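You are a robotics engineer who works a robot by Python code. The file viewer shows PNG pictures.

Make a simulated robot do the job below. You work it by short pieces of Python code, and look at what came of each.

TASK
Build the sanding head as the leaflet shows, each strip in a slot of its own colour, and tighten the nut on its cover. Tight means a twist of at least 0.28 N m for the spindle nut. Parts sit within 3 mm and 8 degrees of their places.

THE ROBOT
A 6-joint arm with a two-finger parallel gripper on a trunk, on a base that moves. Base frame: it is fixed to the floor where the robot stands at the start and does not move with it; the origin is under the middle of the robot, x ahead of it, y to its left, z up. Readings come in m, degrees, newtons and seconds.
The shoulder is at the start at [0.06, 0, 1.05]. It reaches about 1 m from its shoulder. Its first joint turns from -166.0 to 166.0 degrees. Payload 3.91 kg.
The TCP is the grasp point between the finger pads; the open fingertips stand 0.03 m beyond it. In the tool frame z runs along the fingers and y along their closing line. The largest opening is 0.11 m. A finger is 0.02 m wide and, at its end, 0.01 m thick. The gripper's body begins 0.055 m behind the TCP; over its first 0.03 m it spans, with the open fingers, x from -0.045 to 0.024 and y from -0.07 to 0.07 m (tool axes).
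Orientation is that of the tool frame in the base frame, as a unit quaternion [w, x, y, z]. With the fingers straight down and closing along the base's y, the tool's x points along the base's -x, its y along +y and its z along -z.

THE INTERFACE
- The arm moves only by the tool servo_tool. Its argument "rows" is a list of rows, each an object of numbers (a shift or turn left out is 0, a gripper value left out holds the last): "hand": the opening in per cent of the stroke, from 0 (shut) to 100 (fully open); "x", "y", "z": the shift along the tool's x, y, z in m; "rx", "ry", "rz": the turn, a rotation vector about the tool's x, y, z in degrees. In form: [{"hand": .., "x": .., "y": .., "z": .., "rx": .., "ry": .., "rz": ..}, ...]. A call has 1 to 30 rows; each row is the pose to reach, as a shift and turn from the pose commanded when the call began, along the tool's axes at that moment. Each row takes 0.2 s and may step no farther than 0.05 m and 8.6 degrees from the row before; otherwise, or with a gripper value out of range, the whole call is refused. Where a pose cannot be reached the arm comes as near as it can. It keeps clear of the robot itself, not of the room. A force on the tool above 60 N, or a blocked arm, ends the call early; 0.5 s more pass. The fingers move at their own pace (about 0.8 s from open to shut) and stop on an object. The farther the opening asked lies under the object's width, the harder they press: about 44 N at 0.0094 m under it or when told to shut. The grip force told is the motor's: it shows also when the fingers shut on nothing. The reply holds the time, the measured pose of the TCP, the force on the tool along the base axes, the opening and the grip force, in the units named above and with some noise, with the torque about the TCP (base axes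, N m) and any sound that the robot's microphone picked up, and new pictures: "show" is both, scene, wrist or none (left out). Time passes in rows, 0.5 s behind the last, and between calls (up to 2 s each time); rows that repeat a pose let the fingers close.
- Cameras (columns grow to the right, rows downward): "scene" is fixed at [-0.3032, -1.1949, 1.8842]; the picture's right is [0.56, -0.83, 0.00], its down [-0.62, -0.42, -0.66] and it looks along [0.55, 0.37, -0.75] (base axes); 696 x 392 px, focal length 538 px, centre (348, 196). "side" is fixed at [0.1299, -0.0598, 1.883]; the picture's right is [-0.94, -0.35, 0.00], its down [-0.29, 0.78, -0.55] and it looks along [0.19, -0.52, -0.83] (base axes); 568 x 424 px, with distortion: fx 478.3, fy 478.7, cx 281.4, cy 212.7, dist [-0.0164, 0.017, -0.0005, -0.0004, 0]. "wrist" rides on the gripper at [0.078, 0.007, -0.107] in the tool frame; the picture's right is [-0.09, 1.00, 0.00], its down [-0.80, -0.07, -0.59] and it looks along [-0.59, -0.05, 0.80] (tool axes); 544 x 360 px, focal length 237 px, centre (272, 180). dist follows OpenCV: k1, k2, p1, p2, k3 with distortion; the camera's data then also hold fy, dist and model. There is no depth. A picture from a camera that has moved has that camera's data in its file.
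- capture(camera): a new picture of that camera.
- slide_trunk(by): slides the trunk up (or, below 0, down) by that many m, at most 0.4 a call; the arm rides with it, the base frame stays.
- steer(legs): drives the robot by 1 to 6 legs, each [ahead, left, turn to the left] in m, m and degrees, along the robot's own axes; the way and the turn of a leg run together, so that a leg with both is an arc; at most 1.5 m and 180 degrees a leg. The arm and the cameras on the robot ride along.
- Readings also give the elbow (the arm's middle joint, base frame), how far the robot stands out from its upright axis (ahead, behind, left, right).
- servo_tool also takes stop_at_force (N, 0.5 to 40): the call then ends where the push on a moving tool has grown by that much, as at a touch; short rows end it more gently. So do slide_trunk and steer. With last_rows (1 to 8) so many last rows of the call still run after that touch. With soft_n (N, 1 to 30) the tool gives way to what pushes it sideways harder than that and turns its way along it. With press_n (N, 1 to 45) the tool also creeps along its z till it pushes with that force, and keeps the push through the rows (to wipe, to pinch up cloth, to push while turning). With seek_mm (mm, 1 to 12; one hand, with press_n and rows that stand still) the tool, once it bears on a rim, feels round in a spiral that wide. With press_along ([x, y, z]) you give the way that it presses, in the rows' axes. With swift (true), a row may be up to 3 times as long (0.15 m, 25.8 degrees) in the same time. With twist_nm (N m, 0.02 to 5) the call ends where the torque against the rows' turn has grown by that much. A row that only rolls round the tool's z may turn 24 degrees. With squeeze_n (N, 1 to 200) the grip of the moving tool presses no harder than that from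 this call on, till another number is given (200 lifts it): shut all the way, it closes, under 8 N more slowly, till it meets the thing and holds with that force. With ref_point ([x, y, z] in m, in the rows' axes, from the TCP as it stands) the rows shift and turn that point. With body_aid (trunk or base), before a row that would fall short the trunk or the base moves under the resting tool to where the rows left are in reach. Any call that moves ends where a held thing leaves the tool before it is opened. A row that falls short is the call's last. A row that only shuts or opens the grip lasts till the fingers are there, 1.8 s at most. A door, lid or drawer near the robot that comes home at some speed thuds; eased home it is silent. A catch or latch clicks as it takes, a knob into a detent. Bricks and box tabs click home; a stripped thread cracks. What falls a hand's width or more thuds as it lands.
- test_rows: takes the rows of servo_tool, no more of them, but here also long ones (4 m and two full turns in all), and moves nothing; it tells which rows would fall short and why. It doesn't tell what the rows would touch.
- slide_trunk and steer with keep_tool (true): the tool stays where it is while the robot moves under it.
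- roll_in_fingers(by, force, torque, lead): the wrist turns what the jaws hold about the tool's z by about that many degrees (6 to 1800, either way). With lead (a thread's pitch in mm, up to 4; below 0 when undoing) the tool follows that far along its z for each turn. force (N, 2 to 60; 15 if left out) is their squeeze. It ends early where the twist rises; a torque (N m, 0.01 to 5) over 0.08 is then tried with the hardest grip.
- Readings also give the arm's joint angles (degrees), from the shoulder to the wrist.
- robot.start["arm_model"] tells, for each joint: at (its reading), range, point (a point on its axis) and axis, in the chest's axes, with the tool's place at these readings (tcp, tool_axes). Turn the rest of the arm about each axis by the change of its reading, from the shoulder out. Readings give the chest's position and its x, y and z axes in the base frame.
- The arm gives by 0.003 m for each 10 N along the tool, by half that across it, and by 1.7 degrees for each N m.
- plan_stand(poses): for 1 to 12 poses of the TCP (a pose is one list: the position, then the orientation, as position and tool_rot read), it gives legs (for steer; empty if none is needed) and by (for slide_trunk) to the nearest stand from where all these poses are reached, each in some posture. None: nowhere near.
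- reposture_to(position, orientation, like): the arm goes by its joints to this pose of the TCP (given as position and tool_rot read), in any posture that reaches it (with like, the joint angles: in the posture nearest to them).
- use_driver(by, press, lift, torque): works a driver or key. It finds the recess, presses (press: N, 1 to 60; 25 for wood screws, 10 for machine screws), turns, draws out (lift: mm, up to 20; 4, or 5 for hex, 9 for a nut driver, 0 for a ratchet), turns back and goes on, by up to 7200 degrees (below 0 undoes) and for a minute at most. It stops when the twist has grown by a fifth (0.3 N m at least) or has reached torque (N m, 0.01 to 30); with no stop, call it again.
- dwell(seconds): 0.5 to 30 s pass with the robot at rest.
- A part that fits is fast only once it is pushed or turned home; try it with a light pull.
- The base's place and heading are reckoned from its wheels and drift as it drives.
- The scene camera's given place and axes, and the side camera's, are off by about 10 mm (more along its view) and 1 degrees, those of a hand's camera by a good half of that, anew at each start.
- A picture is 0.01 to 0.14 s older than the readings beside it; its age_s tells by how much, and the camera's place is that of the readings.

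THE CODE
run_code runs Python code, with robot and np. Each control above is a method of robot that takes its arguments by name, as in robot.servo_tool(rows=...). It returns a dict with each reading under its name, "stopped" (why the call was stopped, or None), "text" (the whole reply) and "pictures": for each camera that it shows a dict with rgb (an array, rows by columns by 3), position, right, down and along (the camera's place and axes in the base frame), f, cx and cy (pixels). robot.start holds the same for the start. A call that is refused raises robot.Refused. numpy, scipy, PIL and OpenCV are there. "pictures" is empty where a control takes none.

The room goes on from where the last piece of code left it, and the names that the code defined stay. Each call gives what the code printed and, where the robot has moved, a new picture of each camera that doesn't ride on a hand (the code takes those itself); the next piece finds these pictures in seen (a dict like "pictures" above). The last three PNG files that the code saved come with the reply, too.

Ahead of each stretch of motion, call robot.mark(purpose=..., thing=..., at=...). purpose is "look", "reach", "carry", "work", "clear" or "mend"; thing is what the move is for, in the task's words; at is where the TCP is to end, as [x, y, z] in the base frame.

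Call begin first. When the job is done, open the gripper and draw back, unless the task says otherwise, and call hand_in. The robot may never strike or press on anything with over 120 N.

Request:
begin()

```text
The code runs in /workdir/runs/start0.
t: 0.0
position: [0.0384, -0.3293, 1.2176]
tool_rot: [0.0, 0.0, 1.0, 0.0]
wrist_force: [0.4, -0.2, 0.1]
torque: [-0.02, -0.02, -0.01]
gripper_width: 0.1102
grip_force: 0.1
joint angles: [82.2, 1.8, 0.0, 89.6, 0.0, 88.6, -82.3]
elbow: [0.0552, 0.0338, 1.4822]
trunk travel left (down, up): [-0.465, 0.075]
robot x, y, heading: [0.0008, -0.0003, -0.2]
stands out: [0.28, 0.28, 0.28, 0.399]
chest position: [-0.0008, -0.0, 1.05]
chest axes: [[1.0, 0.0, 0.0005], [0.0, 1.0, 0.0007], [-0.0005, -0.0007, 1.0]]
at 0 s; pictures: scene, side
```

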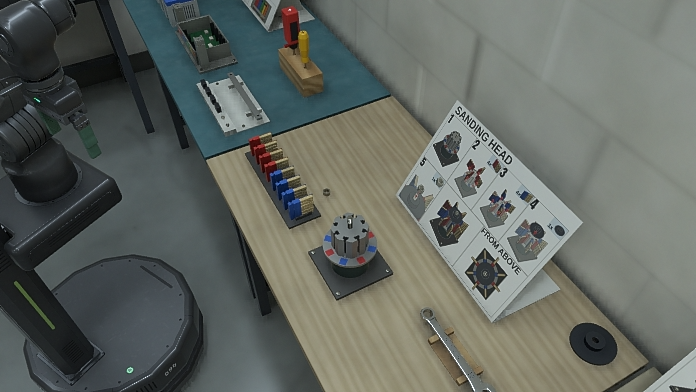

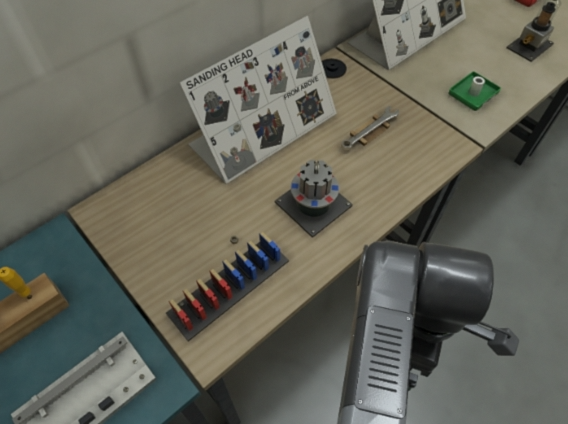

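```python
import numpy as np, cv2, os
from PIL import Image
print(os.getcwd())
s=robot.start
for k,v in s.items():
    if k not in('pictures',): print(k, v)
for k,p in s['pictures'].items():
    print(k,{a:b for a,b in p.items() if a!='rgb'}, p['rgb'].shape)
def crop(p,box,sc,name):
    im=Image.fromarray(p['rgb'] if isinstance(p,dict) else p).crop(box)
    im=im.resize((int(im.width*sc),int(im.height*sc)),Image.LANCZOS); im.save(name)
crop(s['pictures']['scene'],(385,90,595,330),5,'a.png')
crop(s['pictures']['side'],(170,5,350,190),6,'b.png')
w=robot.capture(camera='wrist')
print(w.keys())
```

```text
/workdir/runs/start0
stopped None
text t: 0.0
position: [0.0384, -0.3293, 1.2176]
tool_rot: [0.0, 0.0, 1.0, 0.0]
wrist_force: [0.4, -0.2, 0.1]
torque: [-0.02, -0.02, -0.01]
gripper_width: 0.1102
grip_force: 0.1
joint angles: [82.2, 1.8, 0.0, 89.6, 0.0, 88.6, -82.3]
elbow: [0.0552, 0.0338, 1.4822]
trunk travel left (down, up): [-0.465, 0.075]
robot x, y, heading: [0.0008, -0.0003, -0.2]
stands out: [0.28, 0.28, 0.28, 0.399]
chest position: [-0.0008, -0.0, 1.05]
chest axes: [[1.0, 0.0, 0.0005], [0.0, 1.0, 0.0007], [-0.0005, -0.0007, 1.0]]
t 0.0
position [0.0384, -0.3293, 1.2176]
tool_rot [0.0, 0.0, 1.0, 0.0]
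wrist_force [0.4, -0.2, 0.1]
torque [-0.02, -0.02, -0.01]
gripper_width 0.1102
grip_force 0.1
joint angles [82.2, 1.8, 0.0, 89.6, 0.0, 88.6, -82.3]
elbow [0.0552, 0.0338, 1.4822]
trunk travel left (down, up) [-0.465, 0.075]
robot x, y, heading [0.0008, -0.0003, -0.2]
stands out [0.28, 0.28, 0.28, 0.399]
chest position [-0.0008, -0.0, 1.05]
chest axes [[1.0, 0.0, 0.0005], [0.0, 1.0, 0.0007], [-0.0005, -0.0007, 1.0]]
arm_model {'at': [82.24, 1.75, 0.0, 89.64, -0.01, 88.62, -82.25], 'range': [[-164.0, 164.0], [-84.0, 118.0], [0.0, 0.0], [2.0, 152.0], [-164.0, 164.0], [-115.0, 115.0], [-172.0, 172.0]], 'point': [[0.0604, 0.0006, -0.1799], [0.0605, 0.0007, 0.0001], [0.0611, -0.0031, 0.129], [0.0558, 0.0375, 0.4314], [0.0711, -0.0755, 0.3787], [0.0397, -0.3268, 0.3729], [0.0396, -0.3268, 0.3029]], 'axis': [[-0.0005, -0.0007, -1.0], [0.9908, 0.135, -0.0006], [0.0, 0.0, 0.0], [0.9908, 0.135, -0.0006], [0.1349, -0.9906, -0.0237], [0.9908, 0.135, -0.0007], [-0.0006, -0.0006, -1.0]], 'slides': [False, False, False, False, False, False, False], 'tcp': [0.0395, -0.3269, 0.1679], 'tool_axes': [[-1.0, -0.0002, 0.0006], [-0.0002, 1.0, -0.0006], [-0.0006, -0.0006, -1.0]]}
scene {'position': array([-0.3032, -1.1949,  1.8842]), 'right': array([ 0.5617, -0.8274,  0.    ]), 'down': array([-0.6223, -0.4224, -0.659 ]), 'along': array([ 0.5453,  0.3701, -0.7521]), 'f': 538.5, 'cx': 348.0, 'cy': 196.0, 'age_s': 0.108} (392, 696, 3)
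wrist {'position': array([-0.0382, -0.3211,  1.3244]), 'right': array([0.0864, 0.9962, 0.0017]), 'down': array([ 0.8017, -0.0706,  0.5936]), 'along': array([ 0.5914, -0.05  , -0.8048]), 'f': 236.6, 'cx': 272.0, 'cy': 180.0, 'age_s': 0.119} (360, 544, 3)
side {'position': array([ 0.1299, -0.0598,  1.883 ]), 'right': array([-0.9381, -0.3463,  0.    ]), 'down': array([-0.2881,  0.7805, -0.5548]), 'along': array([ 0.1921, -0.5205, -0.832 ]), 'f': 478.3, 'cx': 281.4, 'cy': 212.7, 'fy': 478.7, 'dist': array([-0.0164,  0.017 , -0.0005, -0.0004,  0.    ]), 'model': 'radial', 'age_s': 0.129} (424, 568, 3)
dict_keys(['stopped', 'text', 'taken', 'pictures'])
at 0 s; pictures: a.png, b.png
```

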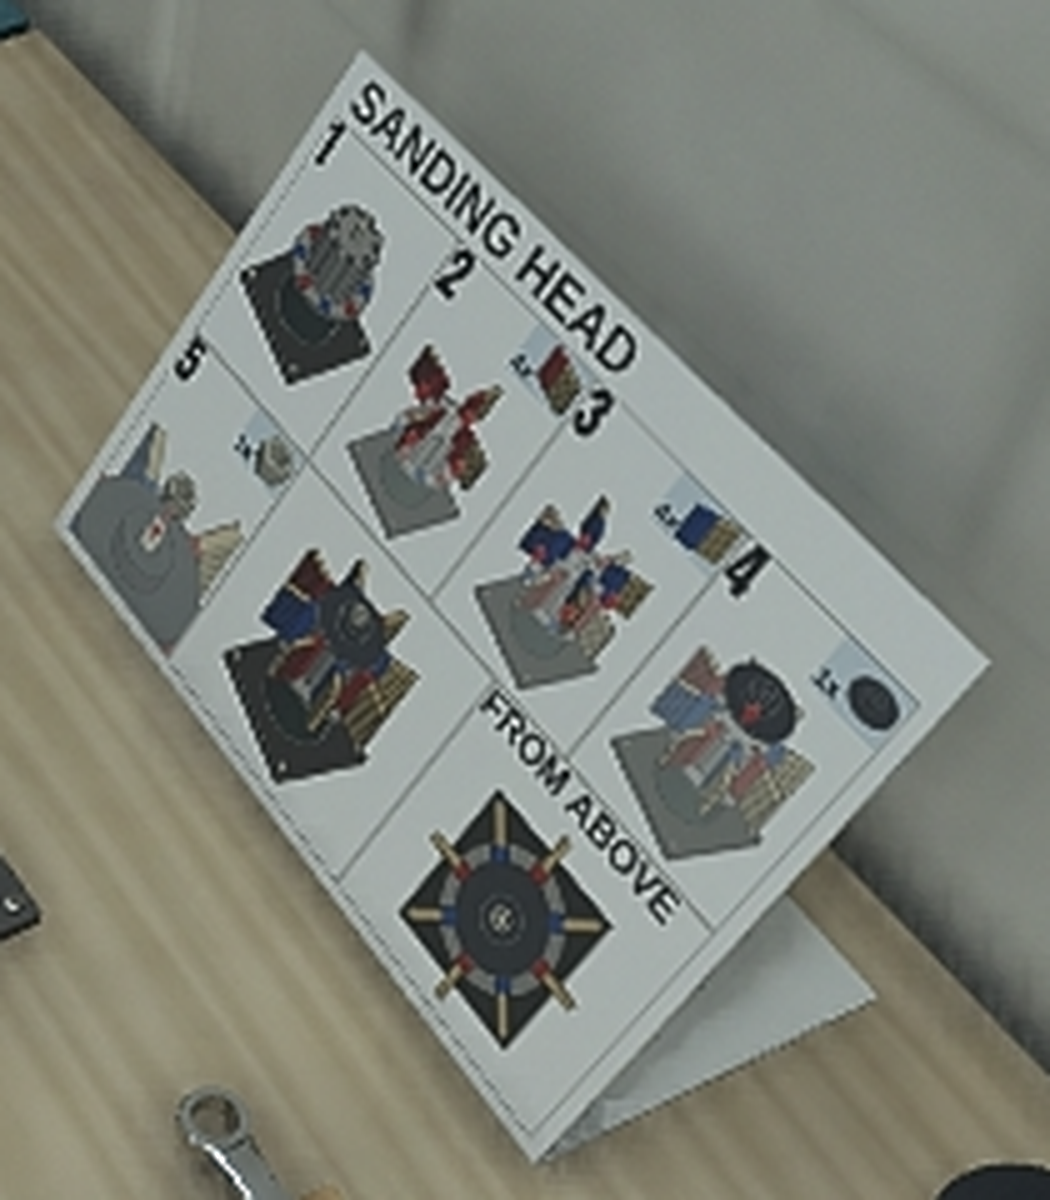

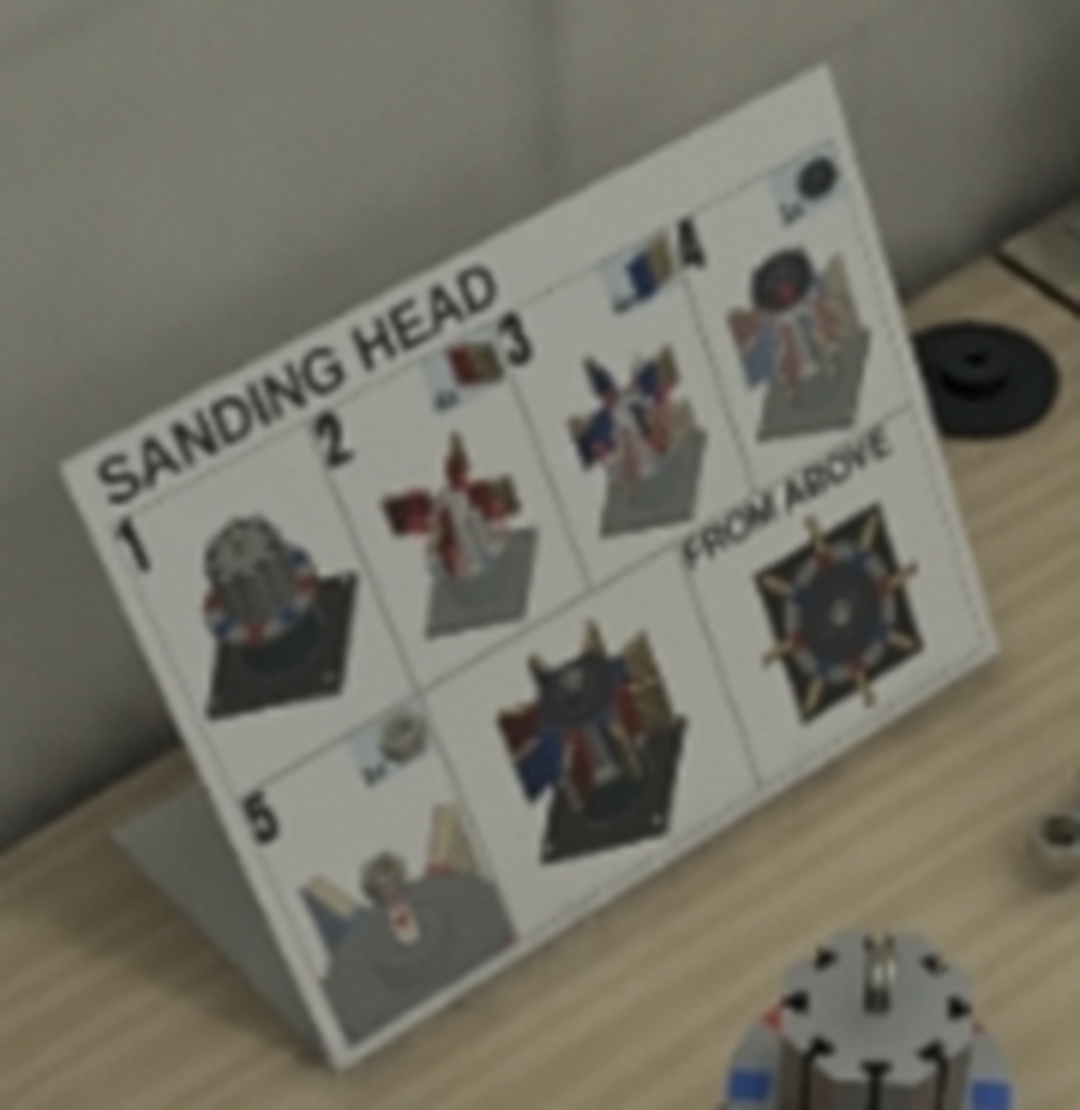

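```python
def cap(cam,n=1):
    ps=[robot.capture(camera=cam)['pictures'][cam] for i in range(n)]
    p=dict(ps[-1]); p['rgb']=np.mean([q['rgb'].astype(float) for q in ps],0).round().astype(np.uint8)
    for k in ('position','right','down','along'):
        p[k]=np.mean([q[k] for q in ps],0)
    return p
SC0=cap('scene',6); SD0=cap('side',6); W0=cap('wrist',3)
crop(SC0,(235,120,405,310),6,'a.png')
crop(SD0,(155,140,375,350),5,'b.png')
crop(W0,(0,0,544,360),2,'c.png')
```

```text
at 0 s; pictures: a.png, b.png, c.png
```

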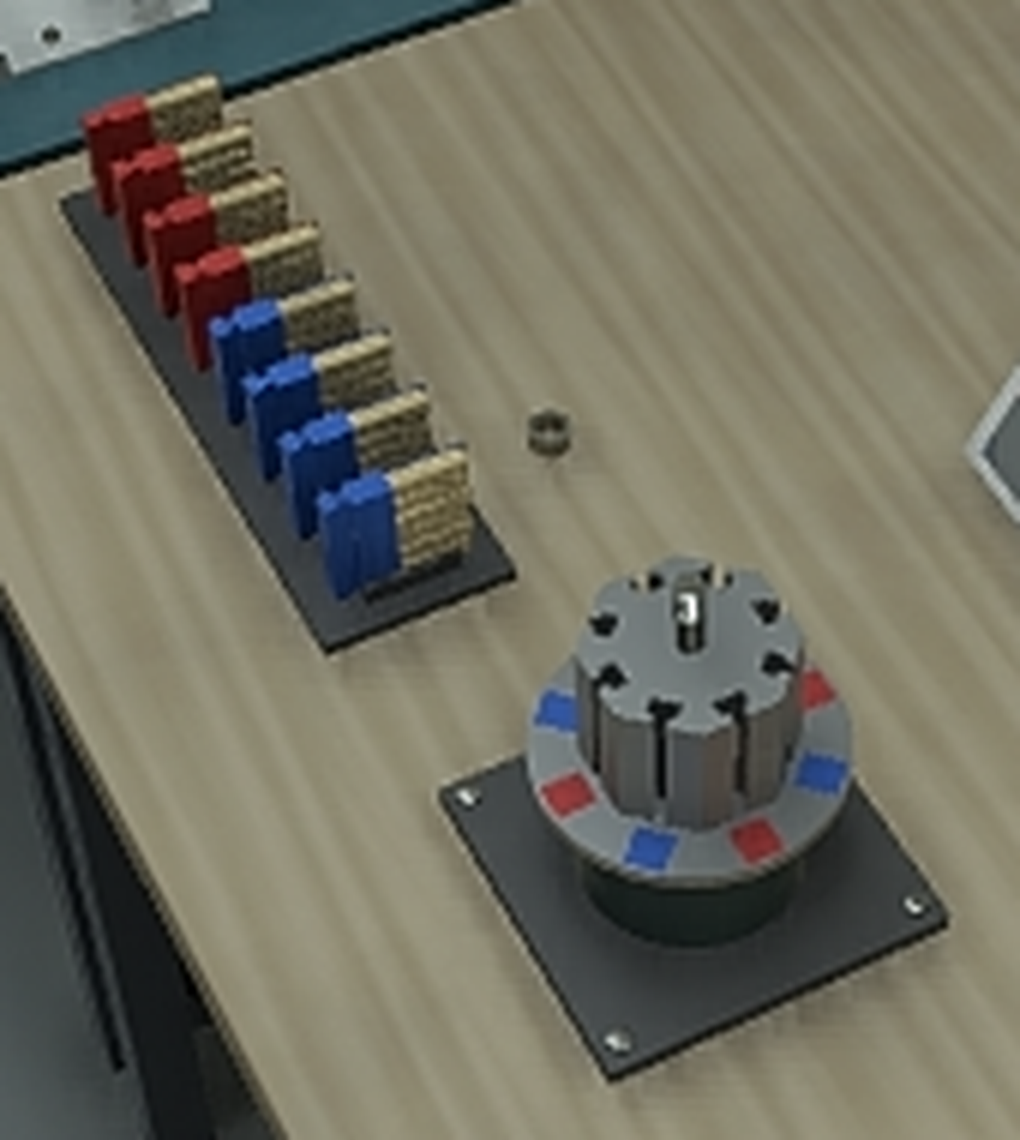

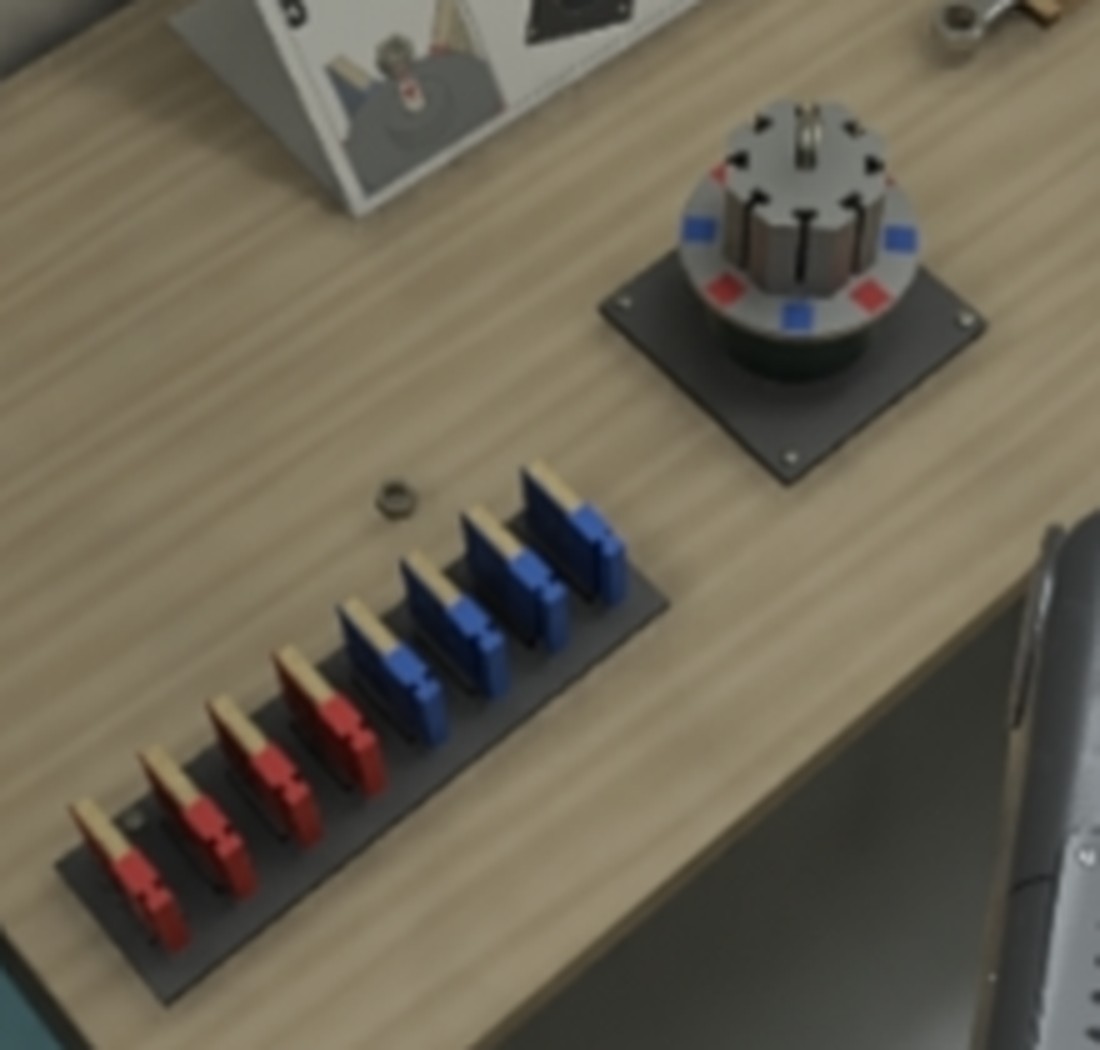

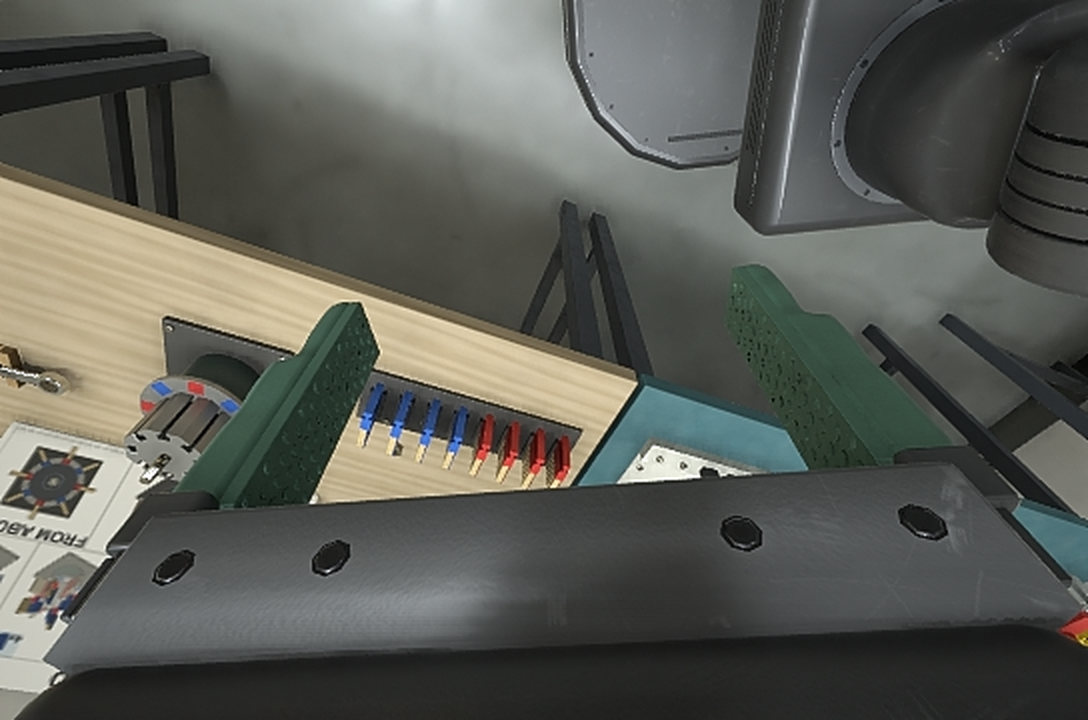

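```python
def ray(p,uv):
    u,v=uv
    fx=p['f']; fy=p.get('fy',fx)
    if 'dist' in p:
        K=np.array([[fx,0,p['cx']],[0,fy,p['cy']],[0,0,1.]])
        x,y=cv2.undistortPoints(np.array([[[u,v]]],float),K,np.array(p['dist'],float))[0,0]
    else: x,y=(u-p['cx'])/fx,(v-p['cy'])/fy
    d=np.array(p['along'])+x*np.array(p['right'])+y*np.array(p['down'])
    return np.array(p['position'],float),d/np.linalg.norm(d)
def tri(*obs):
    A=np.zeros((3,3));b=np.zeros(3);rs=[ray(p,uv) for p,uv in obs]
    for o,d in rs:
        M=np.eye(3)-np.outer(d,d);A+=M;b+=M@o
    X=np.linalg.solve(A,b)
    return X,[float(np.linalg.norm(np.cross(X-o,d)).round(4)) for o,d in rs]
def onz(p,uv,z):
    o,d=ray(p,uv); return o+d*(z-o[2])/d[2]
def proj(p,X):
    X=np.atleast_2d(X)-p['position']
    x=X@p['right']/(X@p['along']); y=X@p['down']/(X@p['along'])
    if 'dist' in p:
        k1,k2,p1,p2,k3=p['dist']; r2=x*x+y*y; k=1+k1*r2+k2*r2*r2
        x,y=x*k+2*p1*x*y+p2*(r2+2*x*x), y*k+p1*(r2+2*y*y)+2*p2*x*y
    return np.stack([p['cx']+p['f']*x,p['cy']+p.get('fy',p['f'])*y],-1)
np.set_printoptions(precision=4,suppress=True,linewidth=160)
a=lambda u,v:(235+u/6,120+v/6); b=lambda u,v:(155+u/5,140+v/5); c=lambda u,v:(u/2,v/2)
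pts={'plateA':(a(440,790),b(788,478)),'plateB':(a(610,1075),b(986,322)),'screwA':(a(467,797),b(791,458)),'screwB':(a(617,1042),b(966,320)),
'spindle_base':(a(690,645),b(806,162)),'spindle_top':(a(688,590),b(808,110)),'nut':(a(549,428),b(396,496)),
'rack1':(a(330,648),b(668,600)),'rack2':(a(60,205),b(167,998)),
'blueMark':(a(558,710),b(797,316)),'redMark':(a(567,795),b(870,296)),'blue2':(a(650,849),b(900,240)),
'b8foot':(a(328,498),b(612,545)),'b8tip':(a(465,455),b(533,466)),'r1foot':(a(92,120),b(160,903)),'r1tip':(a(215,78),b(82,803))}
for k,(p,q) in pts.items(): print(k,*tri((SC0,p),(SD0,q)))
print('cover',*tri((SC0,(595,340)),(SD0,(332.5,65))))
print('wrench ring',*tri((SC0,(427.5,313)),(SD0,(347,143.5))))
print('table corner',*tri((SC0,(205,159)),(SD0,(203,388))), *tri((SC0,(391,96)),(SD0,(68,212))))
print('leaflet',*tri((SC0,(457,100)),(SD0,(180,82))),*tri((SC0,(583,222)),(SD0,(307.5,16))),*tri((SC0,(396,195)),(SD0,(226.5,183))),*tri((SC0,(492,322)),(SD0,(336.5,113))))
crop(SC0,(400,290,640,392),5,'a.png')
crop(SD0,(310,45,420,165),8,'b.png')
```

```text
plateA [ 0.2737 -0.6892  0.8125] [0.0024, 0.0024]
plateB [ 0.2041 -0.8211  0.8121] [0.0016, 0.0016]
screwA [ 0.2761 -0.7008  0.8136] [0.0021, 0.0021]
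screwB [ 0.215  -0.8163  0.8158] [0.0011, 0.0011]
spindle_base [ 0.3052 -0.7887  0.9455] [0.0016, 0.0016]
spindle_top [ 0.3051 -0.79    0.9815] [0.0041, 0.0041]
nut [ 0.4611 -0.6094  0.8095] [0.0032, 0.0032]
rack1 [ 0.3094 -0.6036  0.8058] [0.0022, 0.0022]
rack2 [ 0.4536 -0.3288  0.8021] [0.0055, 0.0055]
blueMark [ 0.2896 -0.7387  0.8858] [0.0021, 0.0021]
redMark [ 0.259  -0.7642  0.885 ] [0.0016, 0.0016]
blue2 [ 0.2555 -0.8039  0.8853] [0.0009, 0.0009]
b8foot [ 0.3341 -0.5897  0.8704] [0.0022, 0.0022]
b8tip [ 0.3875 -0.6202  0.8665] [0.0022, 0.0022]
r1foot [ 0.4596 -0.3523  0.8631] [0.0032, 0.0032]
r1tip [ 0.5132 -0.3821  0.8647] [0.0038, 0.0038]
cover [ 0.4187 -1.3336  0.8301] [0.0008, 0.0008]
wrench ring [ 0.2765 -1.0114  0.8321] [0.0003, 0.0003]
table corner [ 0.3772 -0.2435  0.797 ] [0.005, 0.005] [ 0.9212 -0.535   0.7989] [0.0057, 0.0057]
leaflet [ 0.6837 -0.8404  1.0753] [0.0036, 0.0036] [ 0.4759 -1.2063  1.0797] [0.0009, 0.0009] [ 0.5543 -0.77    0.8096] [0.0031, 0.0031] [ 0.3443 -1.136   0.8169] [0.0001, 0.0001]
at 0 s; pictures: a.png, b.png
```

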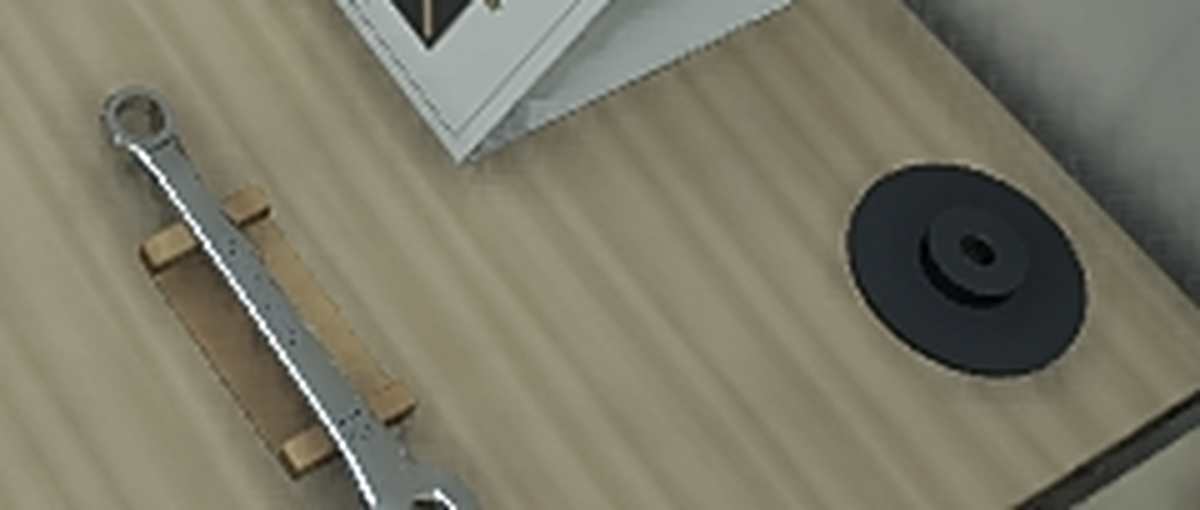

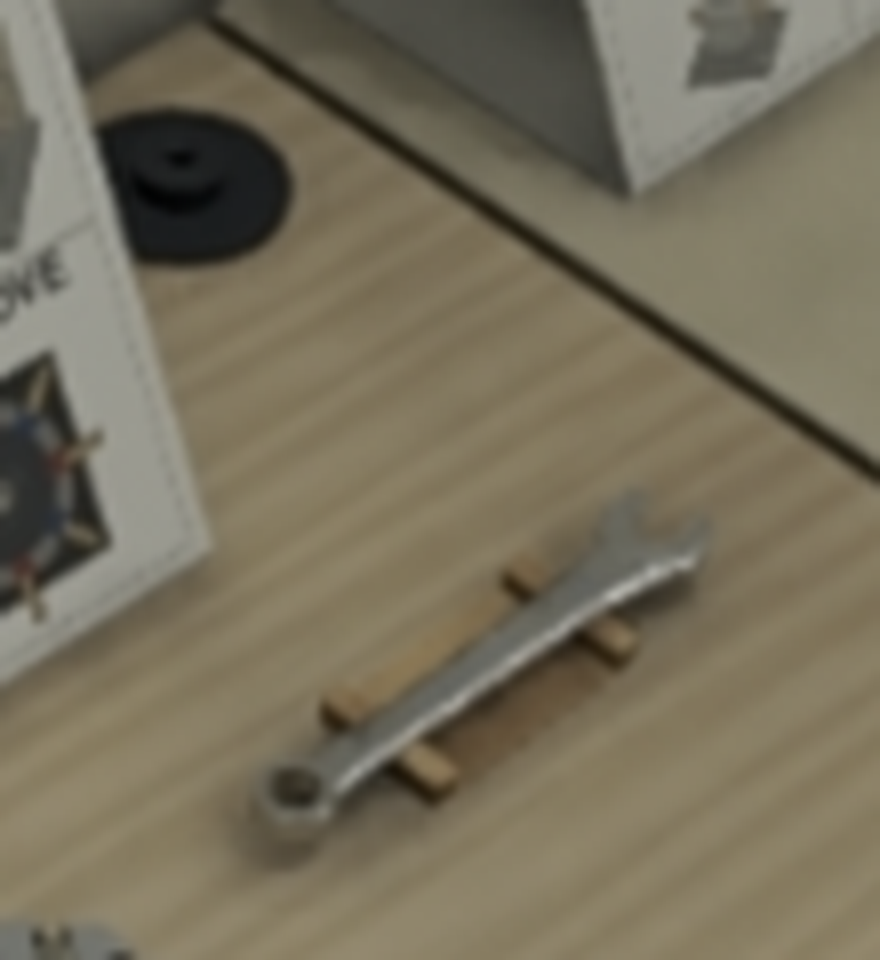

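```python
crop(SC0,(0,0,300,392),3,'a.png')
crop(SD0,(330,0,568,300),4,'b.png')
from scipy.spatial.transform import Rotation as Rot
AM=s['arm_model']
def fk(q):
    T=np.eye(4)
    for i in range(7):
        ax=np.array(AM['axis'][i]); 
        if np.linalg.norm(ax)<.5: continue
        R=Rot.from_rotvec(ax/np.linalg.norm(ax)*np.radians(q[i]-AM['at'][i])).as_matrix(); p=np.array(AM['point'][i])
        M=np.eye(4);M[:3,:3]=R;M[:3,3]=p-R@p;T=T@M
    return T[:3,:3]@np.array(AM['tcp'])+T[:3,3], T[:3,:3]@np.array(AM['tool_axes']).T
print(fk(s['joint angles']))
print(fk([0,60,0,2,0,90,0]))
def quat(R):
    q=Rot.from_matrix(R).as_quat(); return [float(q[3]),float(q[0]),float(q[1]),float(q[2])]
def q2R(q): return Rot.from_quat([q[1],q[2],q[3],q[0]]).as_matrix()
def Rdown(yaw):
    # tool x points along heading yaw (deg), z down
    y=np.radians(yaw); x=np.array([np.cos(y),np.sin(y),0]); z=np.array([0,0,-1.]); return np.stack([x,np.cross(z,x),z],1)
poses=[[0.4187,-1.3336,0.85]+quat(Rdown(151.5)),[0.48,-0.36,0.87]+quat(Rdown(151.5)),[0.305,-0.789,1.0]+quat(Rdown(151.5))]
try: print(robot.plan_stand(poses=poses))
except Exception as e: print(e)
print(tri((SC0,(121,187)),(W0,(385,116))))
print(tri((SC0,(121,203)),(W0,(368,103))))
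```

```text
(array([ 0.0398, -0.3273,  0.1679]), array([[-1.    , -0.0018, -0.0004],
       [-0.0018,  1.    , -0.0007],
       [ 0.0004, -0.0007, -1.    ]]))
(array([ 0.8456, -0.0642,  0.2019]), array([[-0.8832, -0.0001,  0.4691],
       [-0.0004,  1.    , -0.0005],
       [-0.4691, -0.0006, -0.8832]]))
{'stopped': None, 'text': 'legs: [[0.15, -0.75, 0.0], [0.0, 0.0, -15.0]]\nby: -0.2', 'legs': [[0.15, -0.75, 0.0], [0.0, 0.0, -15.0]], 'by': -0.2, 'pictures': {}}
(array([ 0.2148, -0.0393,  0.709 ]), [0.0113, 0.0113])
(array([ 0.1744, -0.0891,  0.7086]), [0.0124, 0.0124])
at 0 s; pictures: scene, side, a.png, b.png
```

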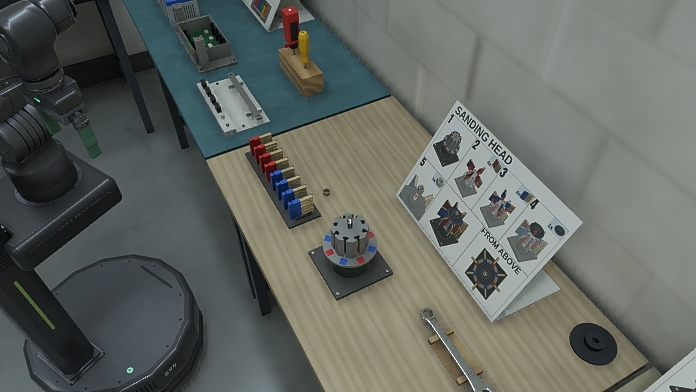

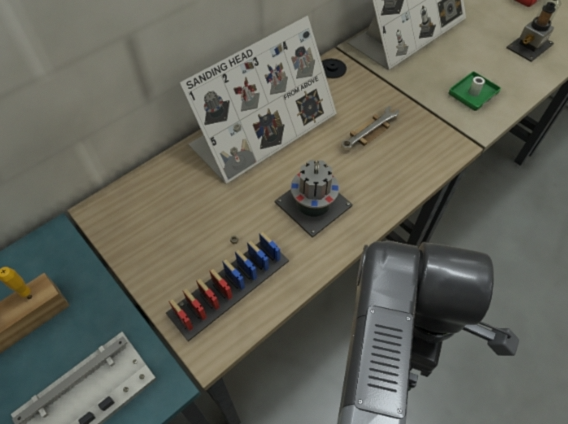

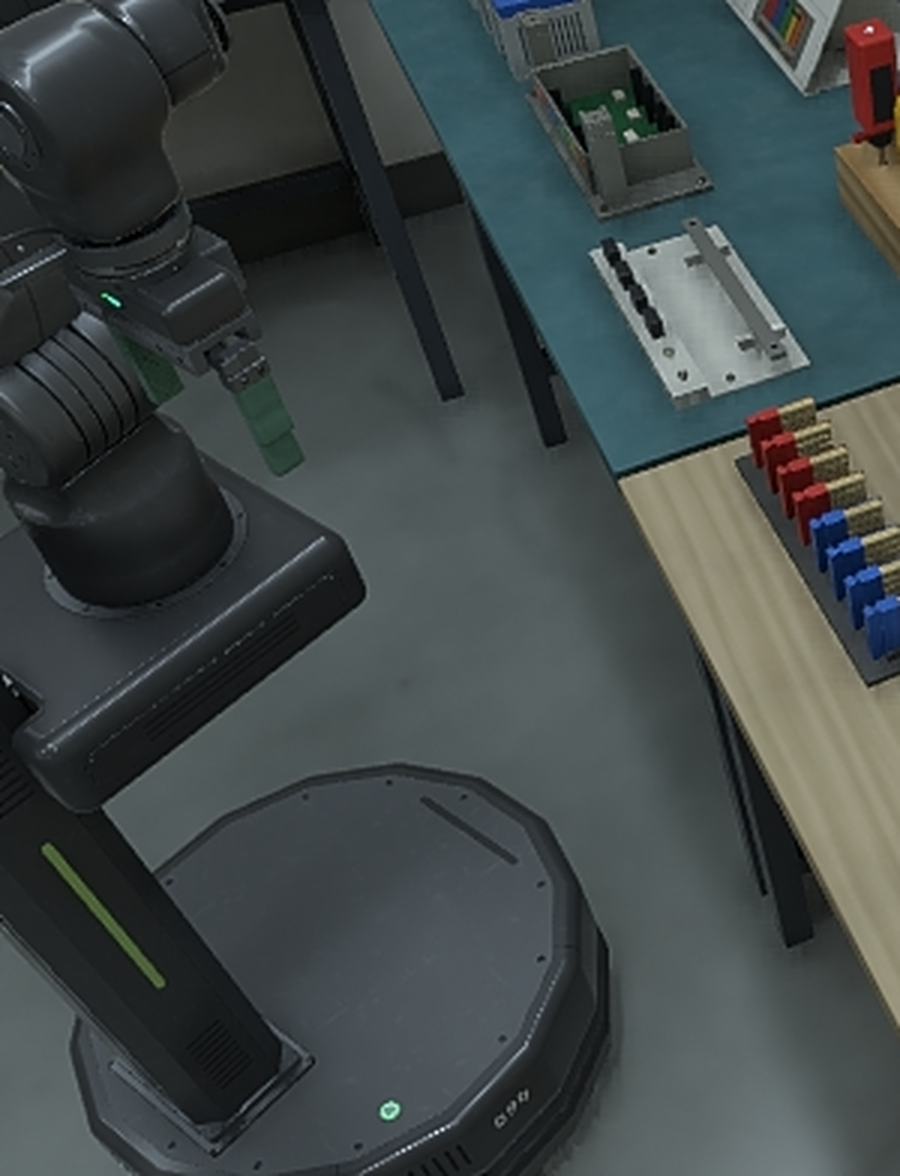

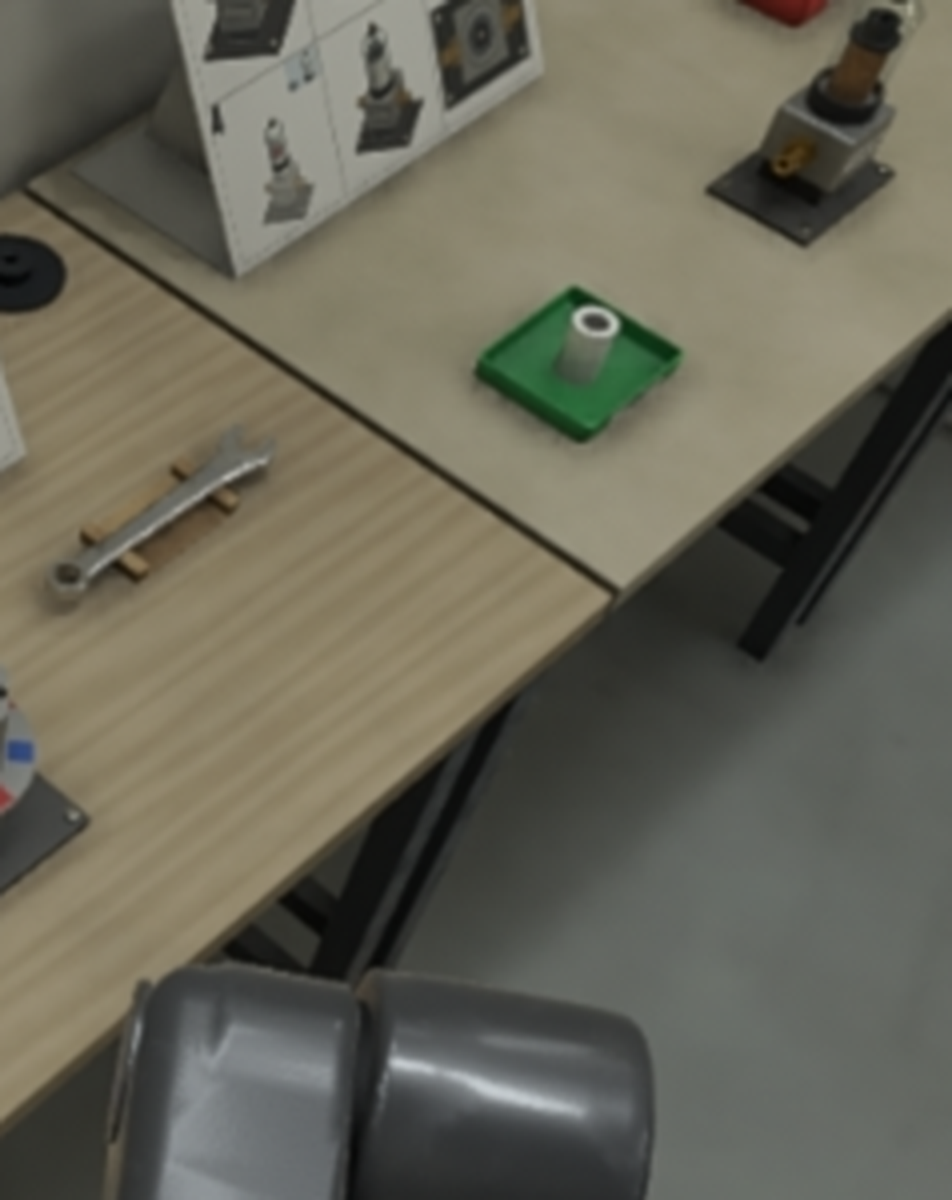

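```python
for z in (0.87,0.85,0.8):
    print(z,onz(SC0,(335/3,533/3),z),onz(SC0,(25/3,755/3),z),onz(W0,(770/2,233/2),z),onz(W0,(790/2,2),z))
TA=np.radians(-28.4); eD=np.array([np.cos(TA),np.sin(TA),0]); eA=np.array([-np.sin(TA),np.cos(TA),0]); eZ=np.array([0,0,1.])
def da(X): return np.array([X[:2]@eD[:2],X[:2]@eA[:2],X[2]])
for uv in [(203,388),(483,149),(336,47.5),(68,212)]: print(da(onz(SD0,uv,0.803)))
for uv in [(205,159),(324,390),(391,96),(649,365)]: print(da(onz(SC0,uv,0.803)))
print('leg foot',da(onz(SC0,(266,315),0)),da(onz(W0,(285,102),0)),da(onz(W0,(103,32),0)))
print(da(np.array([0.4187,-1.3336,0.83])),da(np.array([0.305,-0.789,0.94])))
for q2 in (70,80,85,90):
    p,R=fk([0,q2,0,2,0,180-q2-2,0]); print(q2,p,R[:,2])
```

```text
0.87 [ 0.1415 -0.1558  0.87  ] [-0.1466 -0.1459  0.87  ] [ 0.1587 -0.1113  0.87  ] [-0.0261 -0.1318  0.87  ]
0.85 [ 0.1503 -0.1353  0.85  ] [-0.1435 -0.1253  0.85  ] [ 0.1674 -0.1021  0.85  ] [-0.0256 -0.1234  0.85  ]
0.8 [ 0.1722 -0.084   0.8   ] [-0.1358 -0.0735  0.8   ] [ 0.1891 -0.079   0.8   ] [-0.0243 -0.1026  0.8   ]
[ 0.451 -0.034  0.803]
[ 0.457  -1.0696  0.803 ]
[ 1.082  -1.0742  0.803 ]
[ 1.0687 -0.0318  0.803 ]
[ 0.4419 -0.0433  0.803 ]
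[ 0.4538 -0.7965  0.803 ]
[ 1.0551 -0.0414  0.803 ]
[ 1.0808 -1.0623  0.803 ]
leg foot [ 0.4945 -0.13    0.    ] [ 0.4879 -0.059   0.    ] [ 0.5309 -0.9954  0.    ]
[ 1.0026 -0.974   0.83  ] [ 0.6436 -0.549   0.94  ]
70 [ 0.8054 -0.0643  0.0525] [-0.0004 -0.0006 -1.    ]
80 [ 0.8387 -0.0644 -0.0808] [-0.0004 -0.0006 -1.    ]
85 [ 0.8466 -0.0645 -0.1491] [-0.0004 -0.0006 -1.    ]
90 [ 0.8485 -0.0645 -0.2179] [-0.0004 -0.0006 -1.    ]
at 0 s; pictures: none, as the robot has not moved
```

```python
B=0.218*eD-0.71*eA
tcp_end=B+0.038*eD-0.329*eA+1.2176*eZ
robot.mark(purpose="reach",thing="first red strip",at=[float(x) for x in tcp_end])
r=robot.steer(legs=[[0,0,-28.3],[0.218,-0.71,0]])
print(r['text'])
LAST=r
```

```text
t: 5.6
position: [-0.2514, -1.0285, 1.2173]
tool_rot: [0.001, 0.24, 0.971, 0.0]
wrist_force: [0.0, 0.4, 0.2]
torque: [-0.04, 0.04, 0.01]
gripper_width: 0.1102
grip_force: 0.1
joint angles: [82.3, 1.8, 0.0, 89.6, 0.0, 88.7, -82.3]
elbow: [-0.0673, -0.7138, 1.4848]
trunk travel left (down, up): [-0.465, 0.075]
robot x, y, heading: [-0.1335, -0.7185, -27.9]
stands out: [0.28, 0.28, 0.28, 0.399]
chest position: [-0.1334, -0.72, 1.0498]
chest axes: [[0.8841, -0.4673, 0.0005], [0.4673, 0.8841, 0.0008], [-0.0008, -0.0005, 1.0]]
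at 6 s; pictures: scene, side
```

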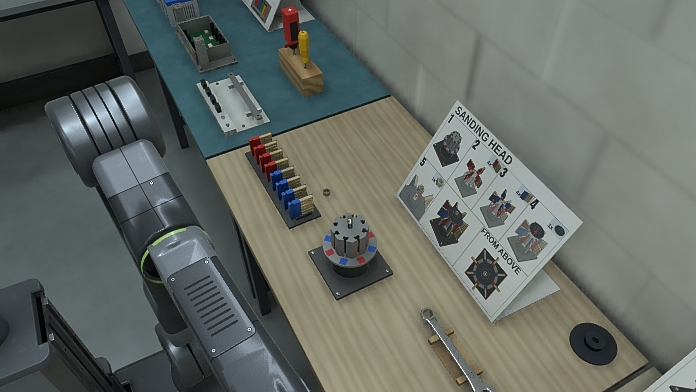

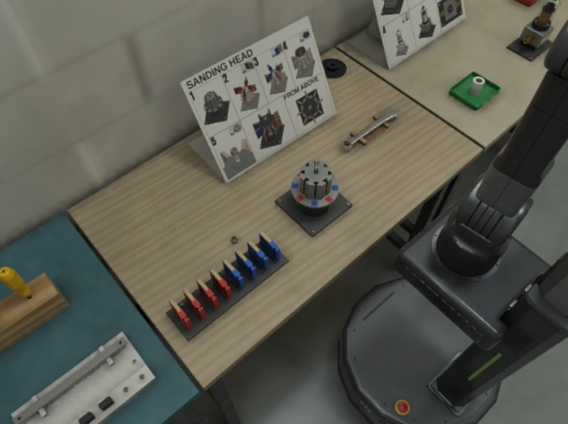

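```python
# hand camera mount (as given) from start data
p0=np.array(s['position']);R0=q2R(s['tool_rot']);w=s['pictures']['wrist']
print(R0.T@(w['position']-p0),R0.T@w['right'],R0.T@w['down'],R0.T@w['along'])
ws=[robot.capture(camera='wrist') for i in range(5)]
print(ws[0]['text'],ws[0]['taken'])
for w in ws:
    w=w['pictures']['wrist']; print(w['position'],w['right'],w['along'])
print(repr(LAST['position']),repr(LAST['tool_rot']))
def pose(r): return np.array(r['position'],float),q2R(r['tool_rot'])
def yaw_of(R): return np.degrees(np.arctan2(R[1,0],R[0,0]))
def smooth_path(wps,blend=0.04,n=400):
    # wps: list of (x,y,z,yaw,hand); corners rounded
    W=np.array(wps,float); pts=[W[0]]
    for i in range(1,len(W)-1):
        a_,b_,c_=W[i-1],W[i],W[i+1]
        la=np.linalg.norm((a_-b_)[:3]);lc=np.linalg.norm((c_-b_)[:3])
        bl=blend[i-1] if hasattr(blend,'__len__') else blend
        A=b_+(a_-b_)*min(0.5 if i>1 else 1,bl/max(la,1e-9));C=b_+(c_-b_)*min(0.5 if i<len(W)-2 else 1,bl/max(lc,1e-9))
        for t in np.linspace(0,1,20): pts.append((1-t)**2*A+2*t*(1-t)*b_+t*t*C)
    pts.append(W[-1]); return np.array(pts)
def sample(P,step=0.04,dyaw=8.0,ease=True):
    d=np.maximum(np.linalg.norm(np.diff(P[:,:3],axis=0),axis=1)/step,np.abs(np.diff(P[:,3]))/dyaw)+1e-9
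    S=np.r_[0,np.cumsum(d)];L=S[-1]
    n=max(1,int(np.ceil(L)))
    while True:
        v=np.ones(n)
        if ease and n>=3: v[0]=0.55;v[-1]=0.45
        if L/v.sum()<=1.0: break
        n+=1
    ss=np.cumsum(v)/v.sum()*L
    return np.stack([np.interp(ss,S,P[:,j]) for j in range(P.shape[1])],1)
def mkrows(Q,p0,R0):
    rows=[]
    for q in Q:
        d=R0.T@(q[:3]-p0); rv=Rot.from_matrix(R0.T@Rdown(q[3])).as_rotvec(degrees=True)
        row=dict(x=float(d[0]),y=float(d[1]),z=float(d[2]),rx=float(rv[0]),ry=float(rv[1]),rz=float(rv[2]))
        if not np.isnan(q[4]): row['hand']=float(np.clip(q[4],0,100))
        rows.append(row)
    return rows
def T(d,a_,z): return d*eD+a_*eA+z*eZ
p,R=pose(LAST); print(da(p),yaw_of(R))
Q=sample(smooth_path([[*p,yaw_of(R),100],[*T(0.58,-0.95,1.15),151.6,100],[*T(0.63,-0.549,1.04),151.6,100]],blend=0.2))
print(len(Q)); print(robot.test_rows(rows=mkrows(Q,p,R))['text'])
```

```text
[ 0.0766  0.0082 -0.1068] [-0.0864  0.9962 -0.0017] [-0.8017 -0.0706 -0.5936] [-0.5914 -0.05    0.8048]
taken 
[-0.3162 -0.9856  1.3248] [0.5423 0.8401 0.0022] [ 0.5011 -0.3214 -0.8036]
[-0.3162 -0.9856  1.3248] [0.5423 0.8401 0.0022] [ 0.5011 -0.3214 -0.8036]
[-0.3162 -0.9856  1.3248] [0.5423 0.8401 0.0022] [ 0.5011 -0.3214 -0.8036]
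[-0.3162 -0.9856  1.3248] [0.5423 0.8401 0.0022] [ 0.5011 -0.3214 -0.8036]
[-0.3162 -0.9856  1.3248] [0.5423 0.8401 0.0022] [ 0.5011 -0.3214 -0.8036]
[-0.2514, -1.0285, 1.2173] [0.001, 0.24, 0.971, 0.0]
[ 0.268  -1.0243  1.2173] 152.2331372464796
19
every row is in reach
at 6 s; pictures: scene, side
```

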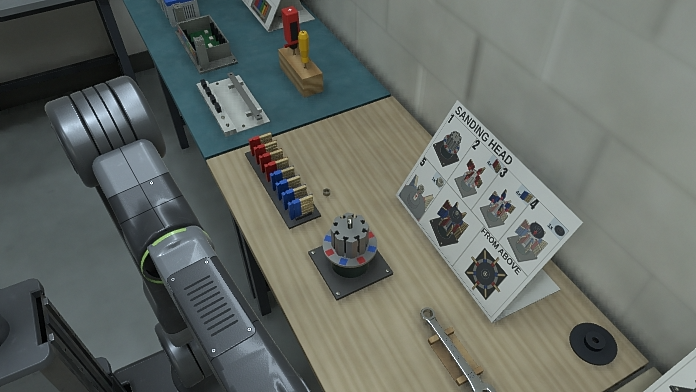

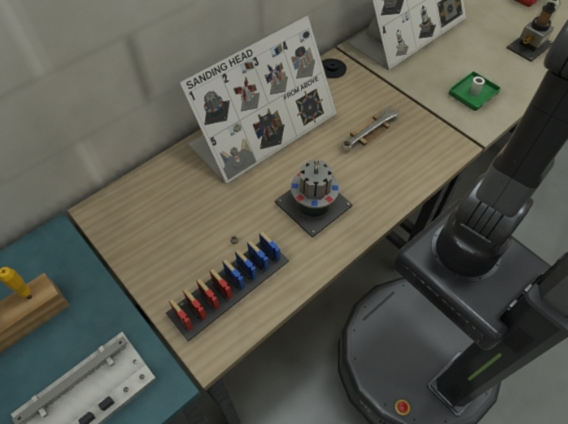

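```python
CMD={'p':p.copy(),'R':R.copy(),'yaw':yaw_of(R),'hand':100.}
LOG=[];VIEWS=[]
def brief(r):
    p,R=pose(r)
    print('t',r['t'],'dap',da(p),'yaw %.1f'%yaw_of(R),'tilt',R[:2,2].round(3),'F',r['wrist_force'],'M',r['torque'],'w',r['gripper_width'],'g',r['grip_force'],'q',r['joint angles'],'stop',r['stopped'], [l for l in r['text'].split('\n') if 'sound' in l or 'heard' in l or 'mean' in l])
def run(Q,**kw):
    global LAST
    for i in range(0,len(Q),30):
        q=Q[i:i+30]
        r=robot.servo_tool(rows=mkrows(q,CMD['p'],CMD['R']),**kw); LAST=r
        if r['stopped']:
            p,R=pose(r); y=yaw_of(R); y+=360*round((q[-1][3]-y)/360)
            CMD.update(p=p,R=R,yaw=y); break
        CMD.update(p=q[-1][:3].copy(),R=Rdown(q[-1][3]),yaw=q[-1][3])
        if not np.isnan(q[-1][4]): CMD['hand']=q[-1][4]
    LOG.append((dict(CMD),r)); brief(r); print('  cmd',da(CMD['p']),round(CMD['yaw'],2))
    return r
def go(wps,blend=0.04,step=0.04,dyaw=8.0,**kw):
    h0=np.nan if np.isnan(wps[0][4]) else CMD['hand']
    Q=sample(smooth_path([[*CMD['p'],CMD['yaw'],h0]]+wps,blend),step,dyaw)
    return run(Q,**kw)
def look(name,n=4,sc=2.5,box=(0,0,544,360)):
    w=cap('wrist',n); w['cmd']=dict(CMD); w['r']=LAST; w['name']=name; VIEWS.append(w)
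    crop(w,box,sc,'w.png'); return w
NA=np.nan
robot.mark(purpose="reach",thing="first red strip",at=[float(x) for x in T(0.59,-0.205,0.87)])
r=run(Q)
V1=look('hub1'); print(V1['position'],V1['right'],V1['along'])
```

```text
t 10.0 dap [ 0.6317 -0.5477  1.041 ] yaw 151.6 tilt [-0.002 -0.001] F [-0.3, -0.4, 0.4] M [0.02, 0.01, -0.01] w 0.1102 g 0.1 q [-32.5, 18.2, 0.0, 102.9, 0.0, 59.0, 33.0] stop None []
  cmd [ 0.63  -0.549  1.04 ] 151.6
[ 0.2321 -0.7381  1.1482] [ 0.55    0.8352 -0.0012] [ 0.4951 -0.3272 -0.8049]
at 10 s; pictures: scene, side, w.png
```

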